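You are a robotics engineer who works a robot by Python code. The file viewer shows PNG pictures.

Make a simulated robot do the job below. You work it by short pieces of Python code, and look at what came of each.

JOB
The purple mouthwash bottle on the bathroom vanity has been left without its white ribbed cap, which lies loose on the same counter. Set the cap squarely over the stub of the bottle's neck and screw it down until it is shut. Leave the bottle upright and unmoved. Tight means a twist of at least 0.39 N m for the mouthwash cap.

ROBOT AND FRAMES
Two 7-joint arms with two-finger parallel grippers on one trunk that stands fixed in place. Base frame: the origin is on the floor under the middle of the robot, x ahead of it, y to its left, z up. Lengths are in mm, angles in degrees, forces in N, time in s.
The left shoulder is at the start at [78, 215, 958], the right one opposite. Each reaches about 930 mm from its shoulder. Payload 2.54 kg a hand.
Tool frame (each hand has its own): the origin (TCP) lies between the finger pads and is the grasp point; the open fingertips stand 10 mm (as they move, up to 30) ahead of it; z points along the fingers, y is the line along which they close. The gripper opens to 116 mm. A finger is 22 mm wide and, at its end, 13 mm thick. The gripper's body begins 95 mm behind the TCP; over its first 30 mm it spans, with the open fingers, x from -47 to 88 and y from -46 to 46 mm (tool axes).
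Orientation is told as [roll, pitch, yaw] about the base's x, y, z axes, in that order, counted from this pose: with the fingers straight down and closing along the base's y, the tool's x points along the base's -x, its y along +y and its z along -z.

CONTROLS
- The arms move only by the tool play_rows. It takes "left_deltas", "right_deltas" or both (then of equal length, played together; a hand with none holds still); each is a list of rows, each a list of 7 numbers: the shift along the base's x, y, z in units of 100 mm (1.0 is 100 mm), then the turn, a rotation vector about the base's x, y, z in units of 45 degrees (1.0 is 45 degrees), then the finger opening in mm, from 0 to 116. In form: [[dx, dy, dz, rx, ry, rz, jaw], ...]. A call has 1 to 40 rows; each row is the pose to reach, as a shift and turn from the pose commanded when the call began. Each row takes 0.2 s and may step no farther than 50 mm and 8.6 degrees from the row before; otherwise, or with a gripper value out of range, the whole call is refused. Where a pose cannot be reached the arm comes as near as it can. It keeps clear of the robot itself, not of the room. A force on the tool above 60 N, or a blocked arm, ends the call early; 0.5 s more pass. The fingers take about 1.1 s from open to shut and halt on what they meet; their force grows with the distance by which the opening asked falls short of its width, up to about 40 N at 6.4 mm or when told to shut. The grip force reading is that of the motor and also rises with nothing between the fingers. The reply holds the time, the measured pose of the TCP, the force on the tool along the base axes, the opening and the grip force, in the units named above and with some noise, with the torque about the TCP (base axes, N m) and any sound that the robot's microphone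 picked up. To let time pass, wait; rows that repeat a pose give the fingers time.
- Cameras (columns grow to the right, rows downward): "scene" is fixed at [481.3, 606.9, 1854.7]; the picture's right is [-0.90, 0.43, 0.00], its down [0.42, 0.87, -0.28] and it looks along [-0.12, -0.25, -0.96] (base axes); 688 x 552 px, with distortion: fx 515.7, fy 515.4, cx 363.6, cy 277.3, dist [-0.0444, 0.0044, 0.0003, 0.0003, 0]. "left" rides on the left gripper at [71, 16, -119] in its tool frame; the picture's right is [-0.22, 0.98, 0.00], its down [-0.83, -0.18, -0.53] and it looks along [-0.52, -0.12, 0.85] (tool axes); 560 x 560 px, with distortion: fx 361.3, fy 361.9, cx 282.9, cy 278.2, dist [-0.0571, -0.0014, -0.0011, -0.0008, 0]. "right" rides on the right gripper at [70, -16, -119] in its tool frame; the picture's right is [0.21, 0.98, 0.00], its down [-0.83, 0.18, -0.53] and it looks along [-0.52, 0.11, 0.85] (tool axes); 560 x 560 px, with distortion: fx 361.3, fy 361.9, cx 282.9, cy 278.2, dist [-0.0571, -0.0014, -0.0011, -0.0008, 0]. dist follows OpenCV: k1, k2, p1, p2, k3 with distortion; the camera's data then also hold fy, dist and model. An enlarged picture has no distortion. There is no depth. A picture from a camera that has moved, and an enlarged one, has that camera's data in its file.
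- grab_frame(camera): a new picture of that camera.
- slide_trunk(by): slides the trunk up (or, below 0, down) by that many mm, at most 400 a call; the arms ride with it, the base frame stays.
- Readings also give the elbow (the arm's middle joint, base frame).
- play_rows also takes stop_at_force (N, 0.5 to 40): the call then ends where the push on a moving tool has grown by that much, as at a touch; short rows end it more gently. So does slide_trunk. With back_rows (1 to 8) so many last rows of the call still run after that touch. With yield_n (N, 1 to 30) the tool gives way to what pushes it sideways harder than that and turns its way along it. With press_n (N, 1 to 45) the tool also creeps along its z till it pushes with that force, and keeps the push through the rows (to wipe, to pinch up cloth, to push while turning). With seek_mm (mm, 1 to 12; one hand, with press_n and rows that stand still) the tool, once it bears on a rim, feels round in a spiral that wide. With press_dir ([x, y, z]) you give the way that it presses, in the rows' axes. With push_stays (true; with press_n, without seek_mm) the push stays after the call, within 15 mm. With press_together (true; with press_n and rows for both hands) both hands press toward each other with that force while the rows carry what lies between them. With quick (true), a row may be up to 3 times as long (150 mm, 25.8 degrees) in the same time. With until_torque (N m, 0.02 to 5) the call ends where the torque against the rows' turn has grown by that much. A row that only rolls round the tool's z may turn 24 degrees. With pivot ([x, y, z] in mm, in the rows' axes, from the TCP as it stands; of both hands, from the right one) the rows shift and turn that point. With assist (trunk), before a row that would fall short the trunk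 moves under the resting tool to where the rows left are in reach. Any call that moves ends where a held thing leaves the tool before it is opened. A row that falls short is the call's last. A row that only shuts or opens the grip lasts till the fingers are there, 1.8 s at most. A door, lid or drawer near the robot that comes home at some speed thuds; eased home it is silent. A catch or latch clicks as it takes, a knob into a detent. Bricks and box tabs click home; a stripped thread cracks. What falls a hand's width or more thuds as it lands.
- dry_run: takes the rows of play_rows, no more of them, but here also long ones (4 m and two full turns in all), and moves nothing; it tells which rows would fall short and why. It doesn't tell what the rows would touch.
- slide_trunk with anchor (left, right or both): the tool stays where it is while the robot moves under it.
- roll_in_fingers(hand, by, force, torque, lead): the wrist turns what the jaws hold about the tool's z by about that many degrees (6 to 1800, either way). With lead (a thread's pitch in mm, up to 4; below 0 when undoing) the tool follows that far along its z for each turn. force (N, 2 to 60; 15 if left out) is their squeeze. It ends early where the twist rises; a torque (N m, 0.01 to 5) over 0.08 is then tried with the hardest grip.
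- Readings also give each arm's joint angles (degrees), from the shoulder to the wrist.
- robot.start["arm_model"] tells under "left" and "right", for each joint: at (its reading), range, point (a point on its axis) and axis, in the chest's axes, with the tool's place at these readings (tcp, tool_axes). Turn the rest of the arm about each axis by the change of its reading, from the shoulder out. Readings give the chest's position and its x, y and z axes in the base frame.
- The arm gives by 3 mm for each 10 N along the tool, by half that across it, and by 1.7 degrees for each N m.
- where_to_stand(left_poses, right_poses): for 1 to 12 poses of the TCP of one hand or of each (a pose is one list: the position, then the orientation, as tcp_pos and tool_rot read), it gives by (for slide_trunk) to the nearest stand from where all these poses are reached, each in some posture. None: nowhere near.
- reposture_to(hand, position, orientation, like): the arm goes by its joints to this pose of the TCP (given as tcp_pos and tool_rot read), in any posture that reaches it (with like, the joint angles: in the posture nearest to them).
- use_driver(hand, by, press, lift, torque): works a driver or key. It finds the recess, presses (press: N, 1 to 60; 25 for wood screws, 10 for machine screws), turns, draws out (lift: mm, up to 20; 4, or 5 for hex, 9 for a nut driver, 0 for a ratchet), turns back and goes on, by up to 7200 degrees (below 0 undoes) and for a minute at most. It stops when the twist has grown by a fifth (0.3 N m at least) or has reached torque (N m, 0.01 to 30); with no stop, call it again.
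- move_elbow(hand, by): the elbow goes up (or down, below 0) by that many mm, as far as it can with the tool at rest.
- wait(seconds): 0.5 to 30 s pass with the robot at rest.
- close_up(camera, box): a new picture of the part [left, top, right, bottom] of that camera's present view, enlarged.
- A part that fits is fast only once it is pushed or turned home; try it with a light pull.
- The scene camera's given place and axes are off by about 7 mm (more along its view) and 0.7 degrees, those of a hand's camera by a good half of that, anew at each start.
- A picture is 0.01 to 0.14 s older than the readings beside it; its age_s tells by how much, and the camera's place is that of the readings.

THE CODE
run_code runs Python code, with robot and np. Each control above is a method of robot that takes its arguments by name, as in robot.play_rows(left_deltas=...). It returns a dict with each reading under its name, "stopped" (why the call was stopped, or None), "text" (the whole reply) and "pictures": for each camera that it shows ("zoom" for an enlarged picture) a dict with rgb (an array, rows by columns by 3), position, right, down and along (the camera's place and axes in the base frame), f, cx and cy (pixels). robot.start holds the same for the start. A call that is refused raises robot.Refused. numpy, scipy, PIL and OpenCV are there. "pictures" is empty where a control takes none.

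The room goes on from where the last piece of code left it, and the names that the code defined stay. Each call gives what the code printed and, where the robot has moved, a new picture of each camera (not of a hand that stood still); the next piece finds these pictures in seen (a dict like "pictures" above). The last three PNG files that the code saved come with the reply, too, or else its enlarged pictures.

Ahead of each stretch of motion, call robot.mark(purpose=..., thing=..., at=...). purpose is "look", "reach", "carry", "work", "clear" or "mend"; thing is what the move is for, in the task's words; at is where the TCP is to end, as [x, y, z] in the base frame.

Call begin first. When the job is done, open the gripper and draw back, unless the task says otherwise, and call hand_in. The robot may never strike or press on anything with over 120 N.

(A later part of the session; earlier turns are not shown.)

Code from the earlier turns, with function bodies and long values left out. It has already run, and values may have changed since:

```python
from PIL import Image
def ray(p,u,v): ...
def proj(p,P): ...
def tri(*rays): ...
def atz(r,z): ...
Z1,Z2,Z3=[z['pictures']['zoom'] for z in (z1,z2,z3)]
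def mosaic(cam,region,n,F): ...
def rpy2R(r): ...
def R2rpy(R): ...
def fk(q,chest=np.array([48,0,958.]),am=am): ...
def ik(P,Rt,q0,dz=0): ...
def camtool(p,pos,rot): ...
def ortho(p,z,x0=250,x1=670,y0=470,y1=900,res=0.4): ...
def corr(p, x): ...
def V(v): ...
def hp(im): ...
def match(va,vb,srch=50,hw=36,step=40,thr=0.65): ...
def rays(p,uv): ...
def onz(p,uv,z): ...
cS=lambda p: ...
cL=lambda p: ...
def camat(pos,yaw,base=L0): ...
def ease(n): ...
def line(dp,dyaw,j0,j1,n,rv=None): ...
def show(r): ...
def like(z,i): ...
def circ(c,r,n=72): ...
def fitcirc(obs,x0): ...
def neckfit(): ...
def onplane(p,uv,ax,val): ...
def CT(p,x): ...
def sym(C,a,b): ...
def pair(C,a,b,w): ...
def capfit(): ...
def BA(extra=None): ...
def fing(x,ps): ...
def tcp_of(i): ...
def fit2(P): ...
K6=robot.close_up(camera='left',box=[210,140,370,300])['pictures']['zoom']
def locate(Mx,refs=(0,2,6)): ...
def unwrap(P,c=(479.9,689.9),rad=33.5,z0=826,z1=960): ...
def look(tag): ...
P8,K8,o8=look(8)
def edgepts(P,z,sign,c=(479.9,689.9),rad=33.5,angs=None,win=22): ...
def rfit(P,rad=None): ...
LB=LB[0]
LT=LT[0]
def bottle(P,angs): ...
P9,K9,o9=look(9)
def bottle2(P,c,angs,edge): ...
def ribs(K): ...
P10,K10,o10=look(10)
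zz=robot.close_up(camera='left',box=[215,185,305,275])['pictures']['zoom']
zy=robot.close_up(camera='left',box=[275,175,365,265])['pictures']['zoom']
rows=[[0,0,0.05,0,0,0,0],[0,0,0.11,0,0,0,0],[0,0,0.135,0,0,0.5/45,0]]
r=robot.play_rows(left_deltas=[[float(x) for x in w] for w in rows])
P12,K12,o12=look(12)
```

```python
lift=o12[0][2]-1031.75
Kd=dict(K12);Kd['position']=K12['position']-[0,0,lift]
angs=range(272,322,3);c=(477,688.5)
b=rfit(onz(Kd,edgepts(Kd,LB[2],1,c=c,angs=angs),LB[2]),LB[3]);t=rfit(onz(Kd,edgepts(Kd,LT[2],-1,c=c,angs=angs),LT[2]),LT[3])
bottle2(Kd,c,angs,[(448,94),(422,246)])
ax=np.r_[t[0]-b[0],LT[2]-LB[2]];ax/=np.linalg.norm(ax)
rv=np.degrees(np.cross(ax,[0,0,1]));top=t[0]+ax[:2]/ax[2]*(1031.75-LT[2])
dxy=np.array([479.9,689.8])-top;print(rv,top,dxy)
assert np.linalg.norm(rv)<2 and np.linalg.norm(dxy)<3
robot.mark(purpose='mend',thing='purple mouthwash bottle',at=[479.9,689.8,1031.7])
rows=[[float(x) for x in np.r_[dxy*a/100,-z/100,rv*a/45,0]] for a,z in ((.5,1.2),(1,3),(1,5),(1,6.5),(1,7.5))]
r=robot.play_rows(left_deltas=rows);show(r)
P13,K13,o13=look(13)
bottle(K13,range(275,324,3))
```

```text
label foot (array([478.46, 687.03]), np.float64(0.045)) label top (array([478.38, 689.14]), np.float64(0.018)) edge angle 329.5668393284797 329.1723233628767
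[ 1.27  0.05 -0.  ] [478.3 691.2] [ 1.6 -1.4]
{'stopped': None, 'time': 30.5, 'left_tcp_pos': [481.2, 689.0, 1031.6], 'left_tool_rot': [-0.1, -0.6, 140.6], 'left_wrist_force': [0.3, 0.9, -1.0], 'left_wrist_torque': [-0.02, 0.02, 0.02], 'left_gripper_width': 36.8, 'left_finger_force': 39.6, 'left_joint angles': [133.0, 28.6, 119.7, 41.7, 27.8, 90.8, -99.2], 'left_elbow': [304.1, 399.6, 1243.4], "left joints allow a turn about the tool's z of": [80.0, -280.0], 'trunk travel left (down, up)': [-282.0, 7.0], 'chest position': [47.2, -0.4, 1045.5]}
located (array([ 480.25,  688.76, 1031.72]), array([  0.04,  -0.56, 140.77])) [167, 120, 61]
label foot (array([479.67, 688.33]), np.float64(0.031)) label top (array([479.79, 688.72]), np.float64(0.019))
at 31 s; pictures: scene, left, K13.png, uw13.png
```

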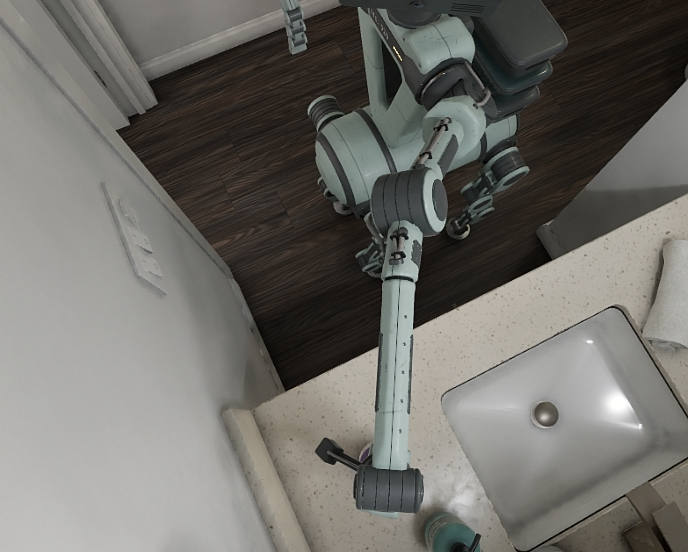

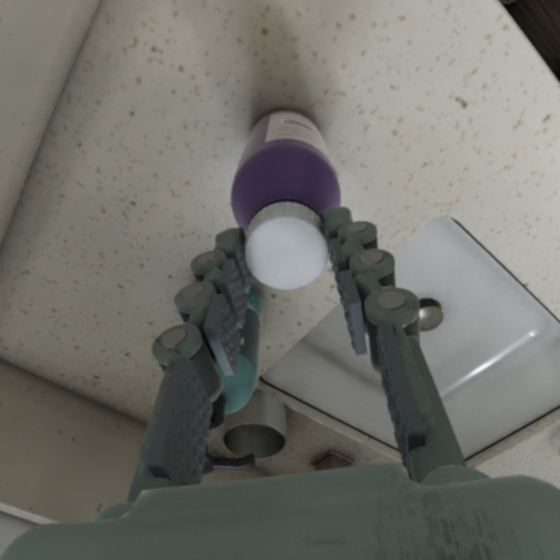

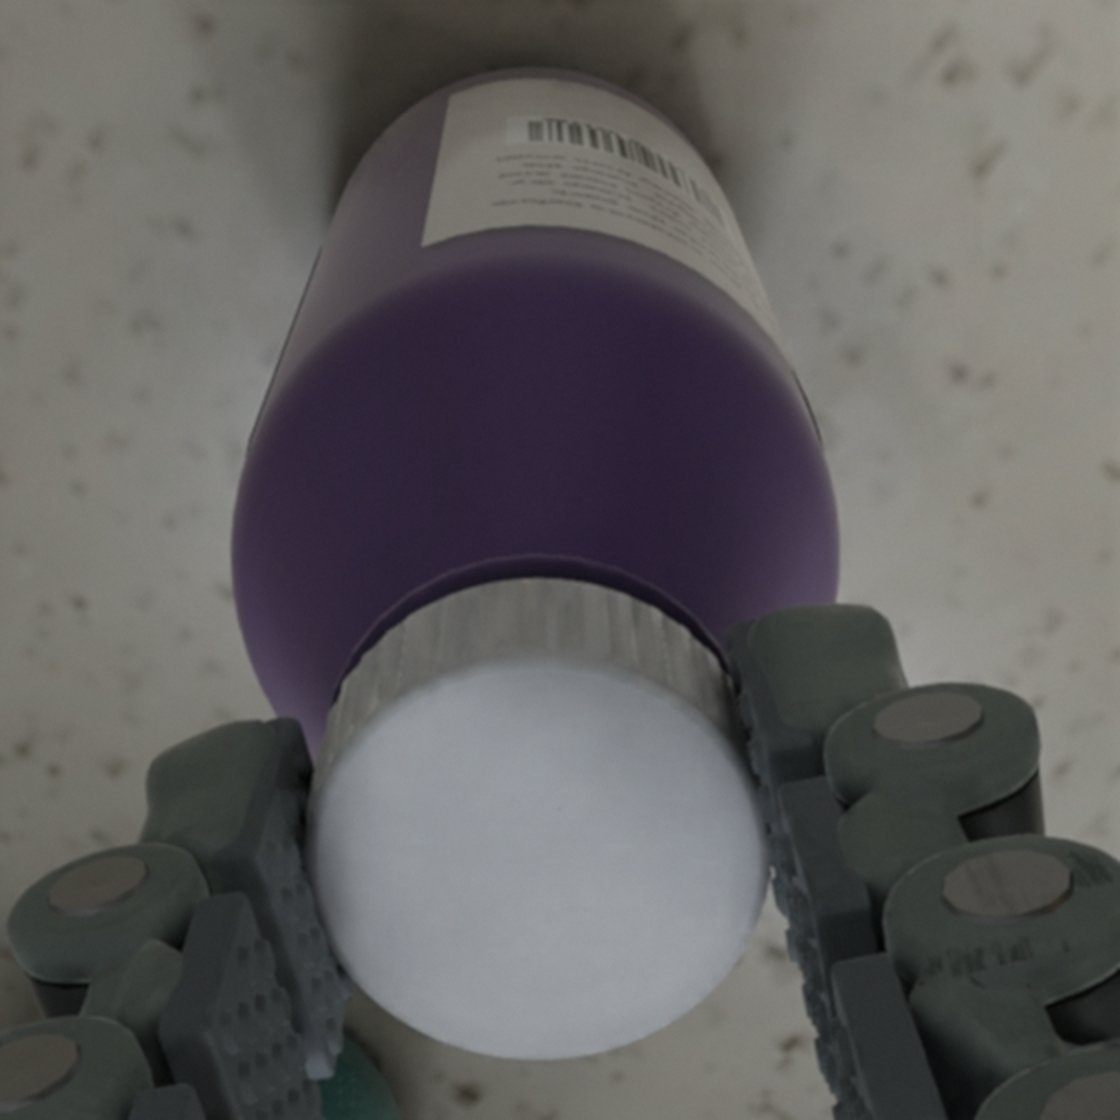

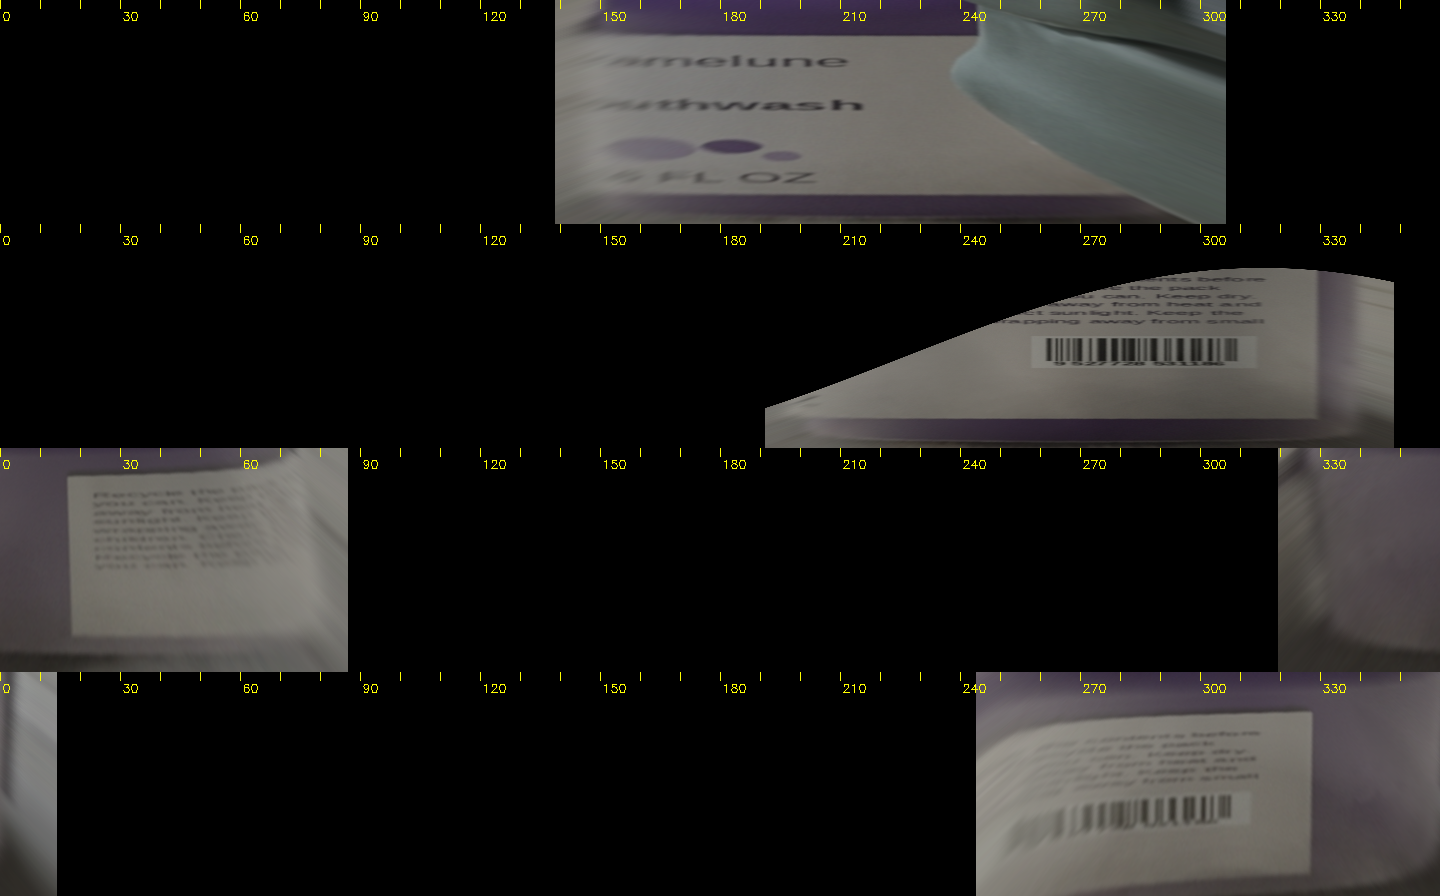

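```python
robot.mark(purpose='clear',thing='white ribbed cap',at=[410,560,1125])
ctrl=np.array([[0,0,0],[0,0,55],[-10,-20,65],[-70,-129,93.]])
rows=[[0,0,0,0,0,0,70]]
for k,a in enumerate(ease(8)):
    b=np.array([(1-a)**3,3*a*(1-a)**2,3*a*a*(1-a),a**3])@ctrl
    rows.append([float(x) for x in b/100]+[0,0,0,min(116,70+16*(k+1))])
t=robot.dry_run(left_deltas=rows)['text'];print(t,np.array(rows)[:,:3]*100)
if 'every row' in t:
    r=robot.play_rows(left_deltas=rows);show(r)
    Zf=robot.close_up(camera='scene',box=[280,380,440,520])['pictures']['zoom']
    Image.fromarray(np.hstack([Z1['rgb'],Zf['rgb']])).save('ba.png')
    g=robot.grab_frame(camera='left')['pictures']['left'];print(proj(g,np.array([[480,689,1008],[480,689,830]])))
```

```text
every row is in reach [[   0.      0.      0.  ]
 [  -0.15   -0.3    10.55]
 [  -1.27   -2.47   26.23]
 [  -4.84   -9.26   42.4 ]
 [ -12.5   -23.62   56.62]
 [ -25.12  -47.     68.62]
 [ -41.66  -77.35   78.95]
 [ -58.51 -108.1    87.55]
 [ -70.   -129.     93.  ]]
{'stopped': None, 'time': 33.4, 'left_tcp_pos': [411.2, 560.5, 1122.2], 'left_tool_rot': [-0.6, -0.5, 140.8], 'left_wrist_force': [0.3, -1.1, 0.1], 'left_wrist_torque': [0.0, 0.03, 0.0], 'left_gripper_width': 115.9, 'left_finger_force': 0.2, 'left_joint angles': [151.6, 3.7, 114.7, 75.6, 23.6, 87.8, -102.7], 'left_elbow': [249.9, 256.5, 1349.9], "left joints allow a turn about the tool's z of": [90.0, -300.0], 'trunk travel left (down, up)': [-282.0, 7.0], 'chest position': [47.4, -0.6, 1045.3]}
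[[103.92 254.54]
 [168.67 179.56]]
at 33 s; pictures: scene, left, ba.png
```

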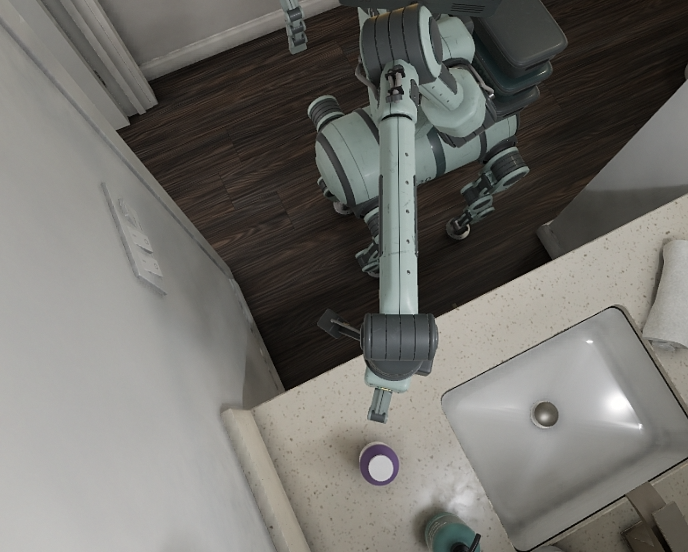

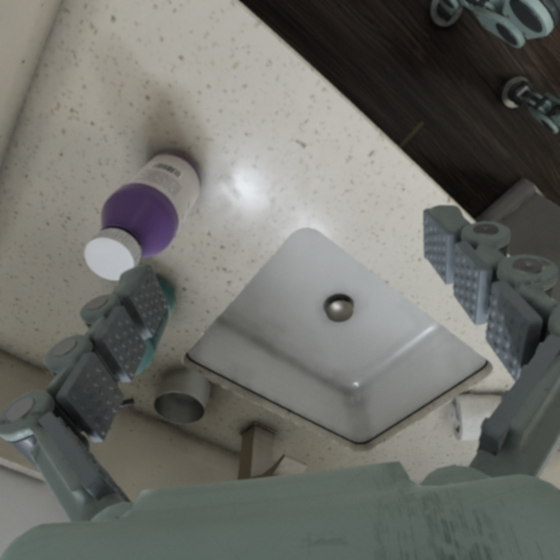

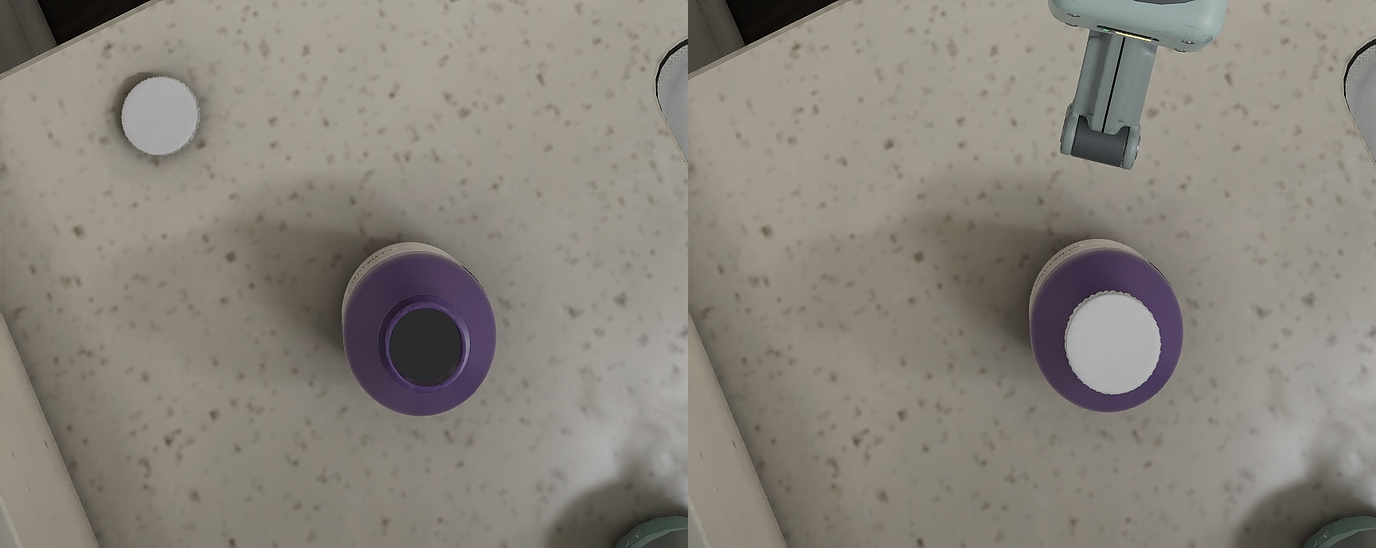

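```python
zf=robot.close_up(camera='left',box=[70,185,175,290])['pictures']['zoom']
Image.fromarray(zf['rgb']).resize((1120,1120),Image.LANCZOS).save('fin.png')
```

```text
at 33 s; pictures: fin.png
```

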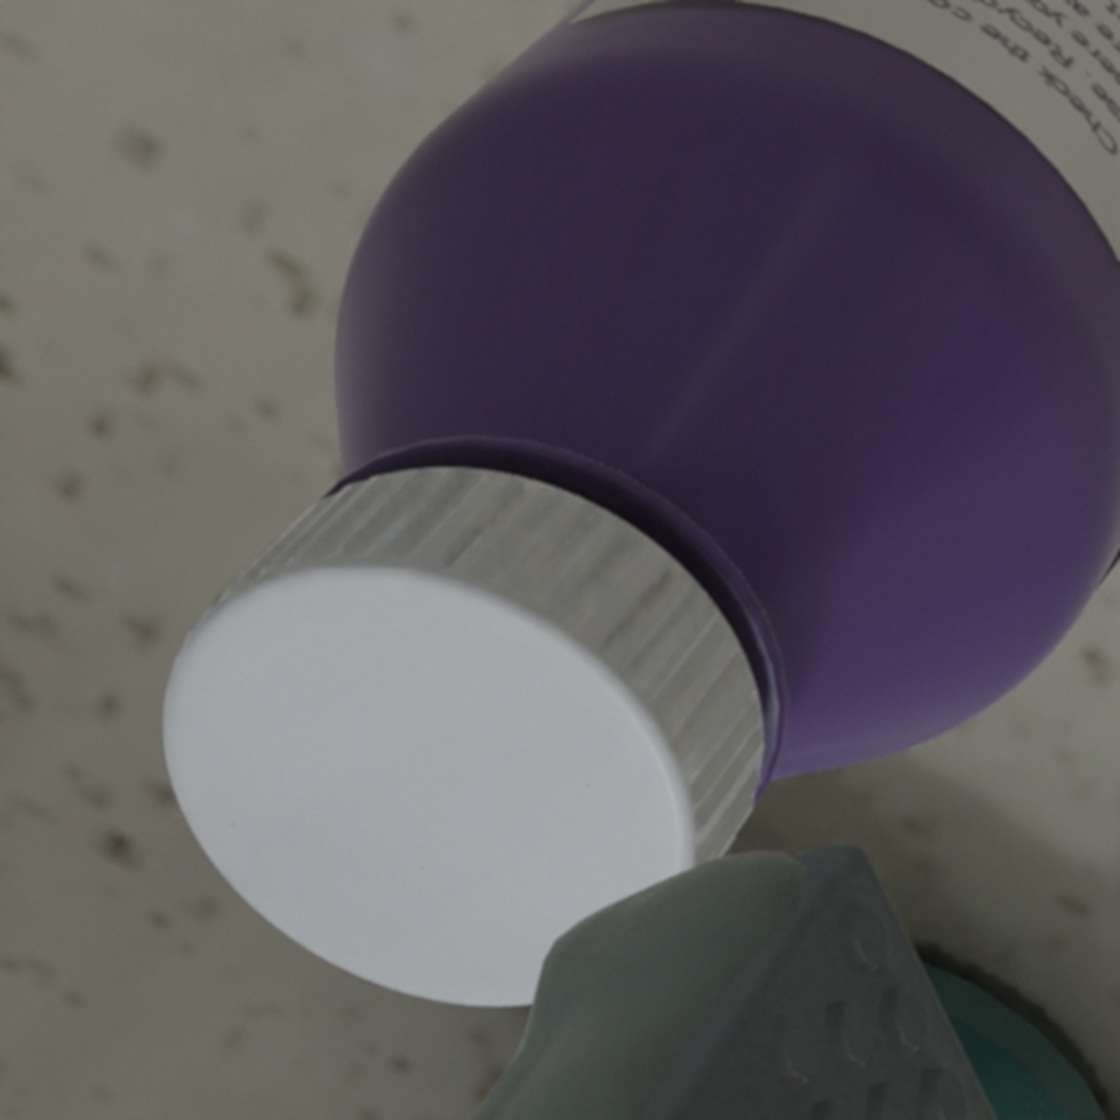

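Request:
hand_in()

```text
Handed in.
```

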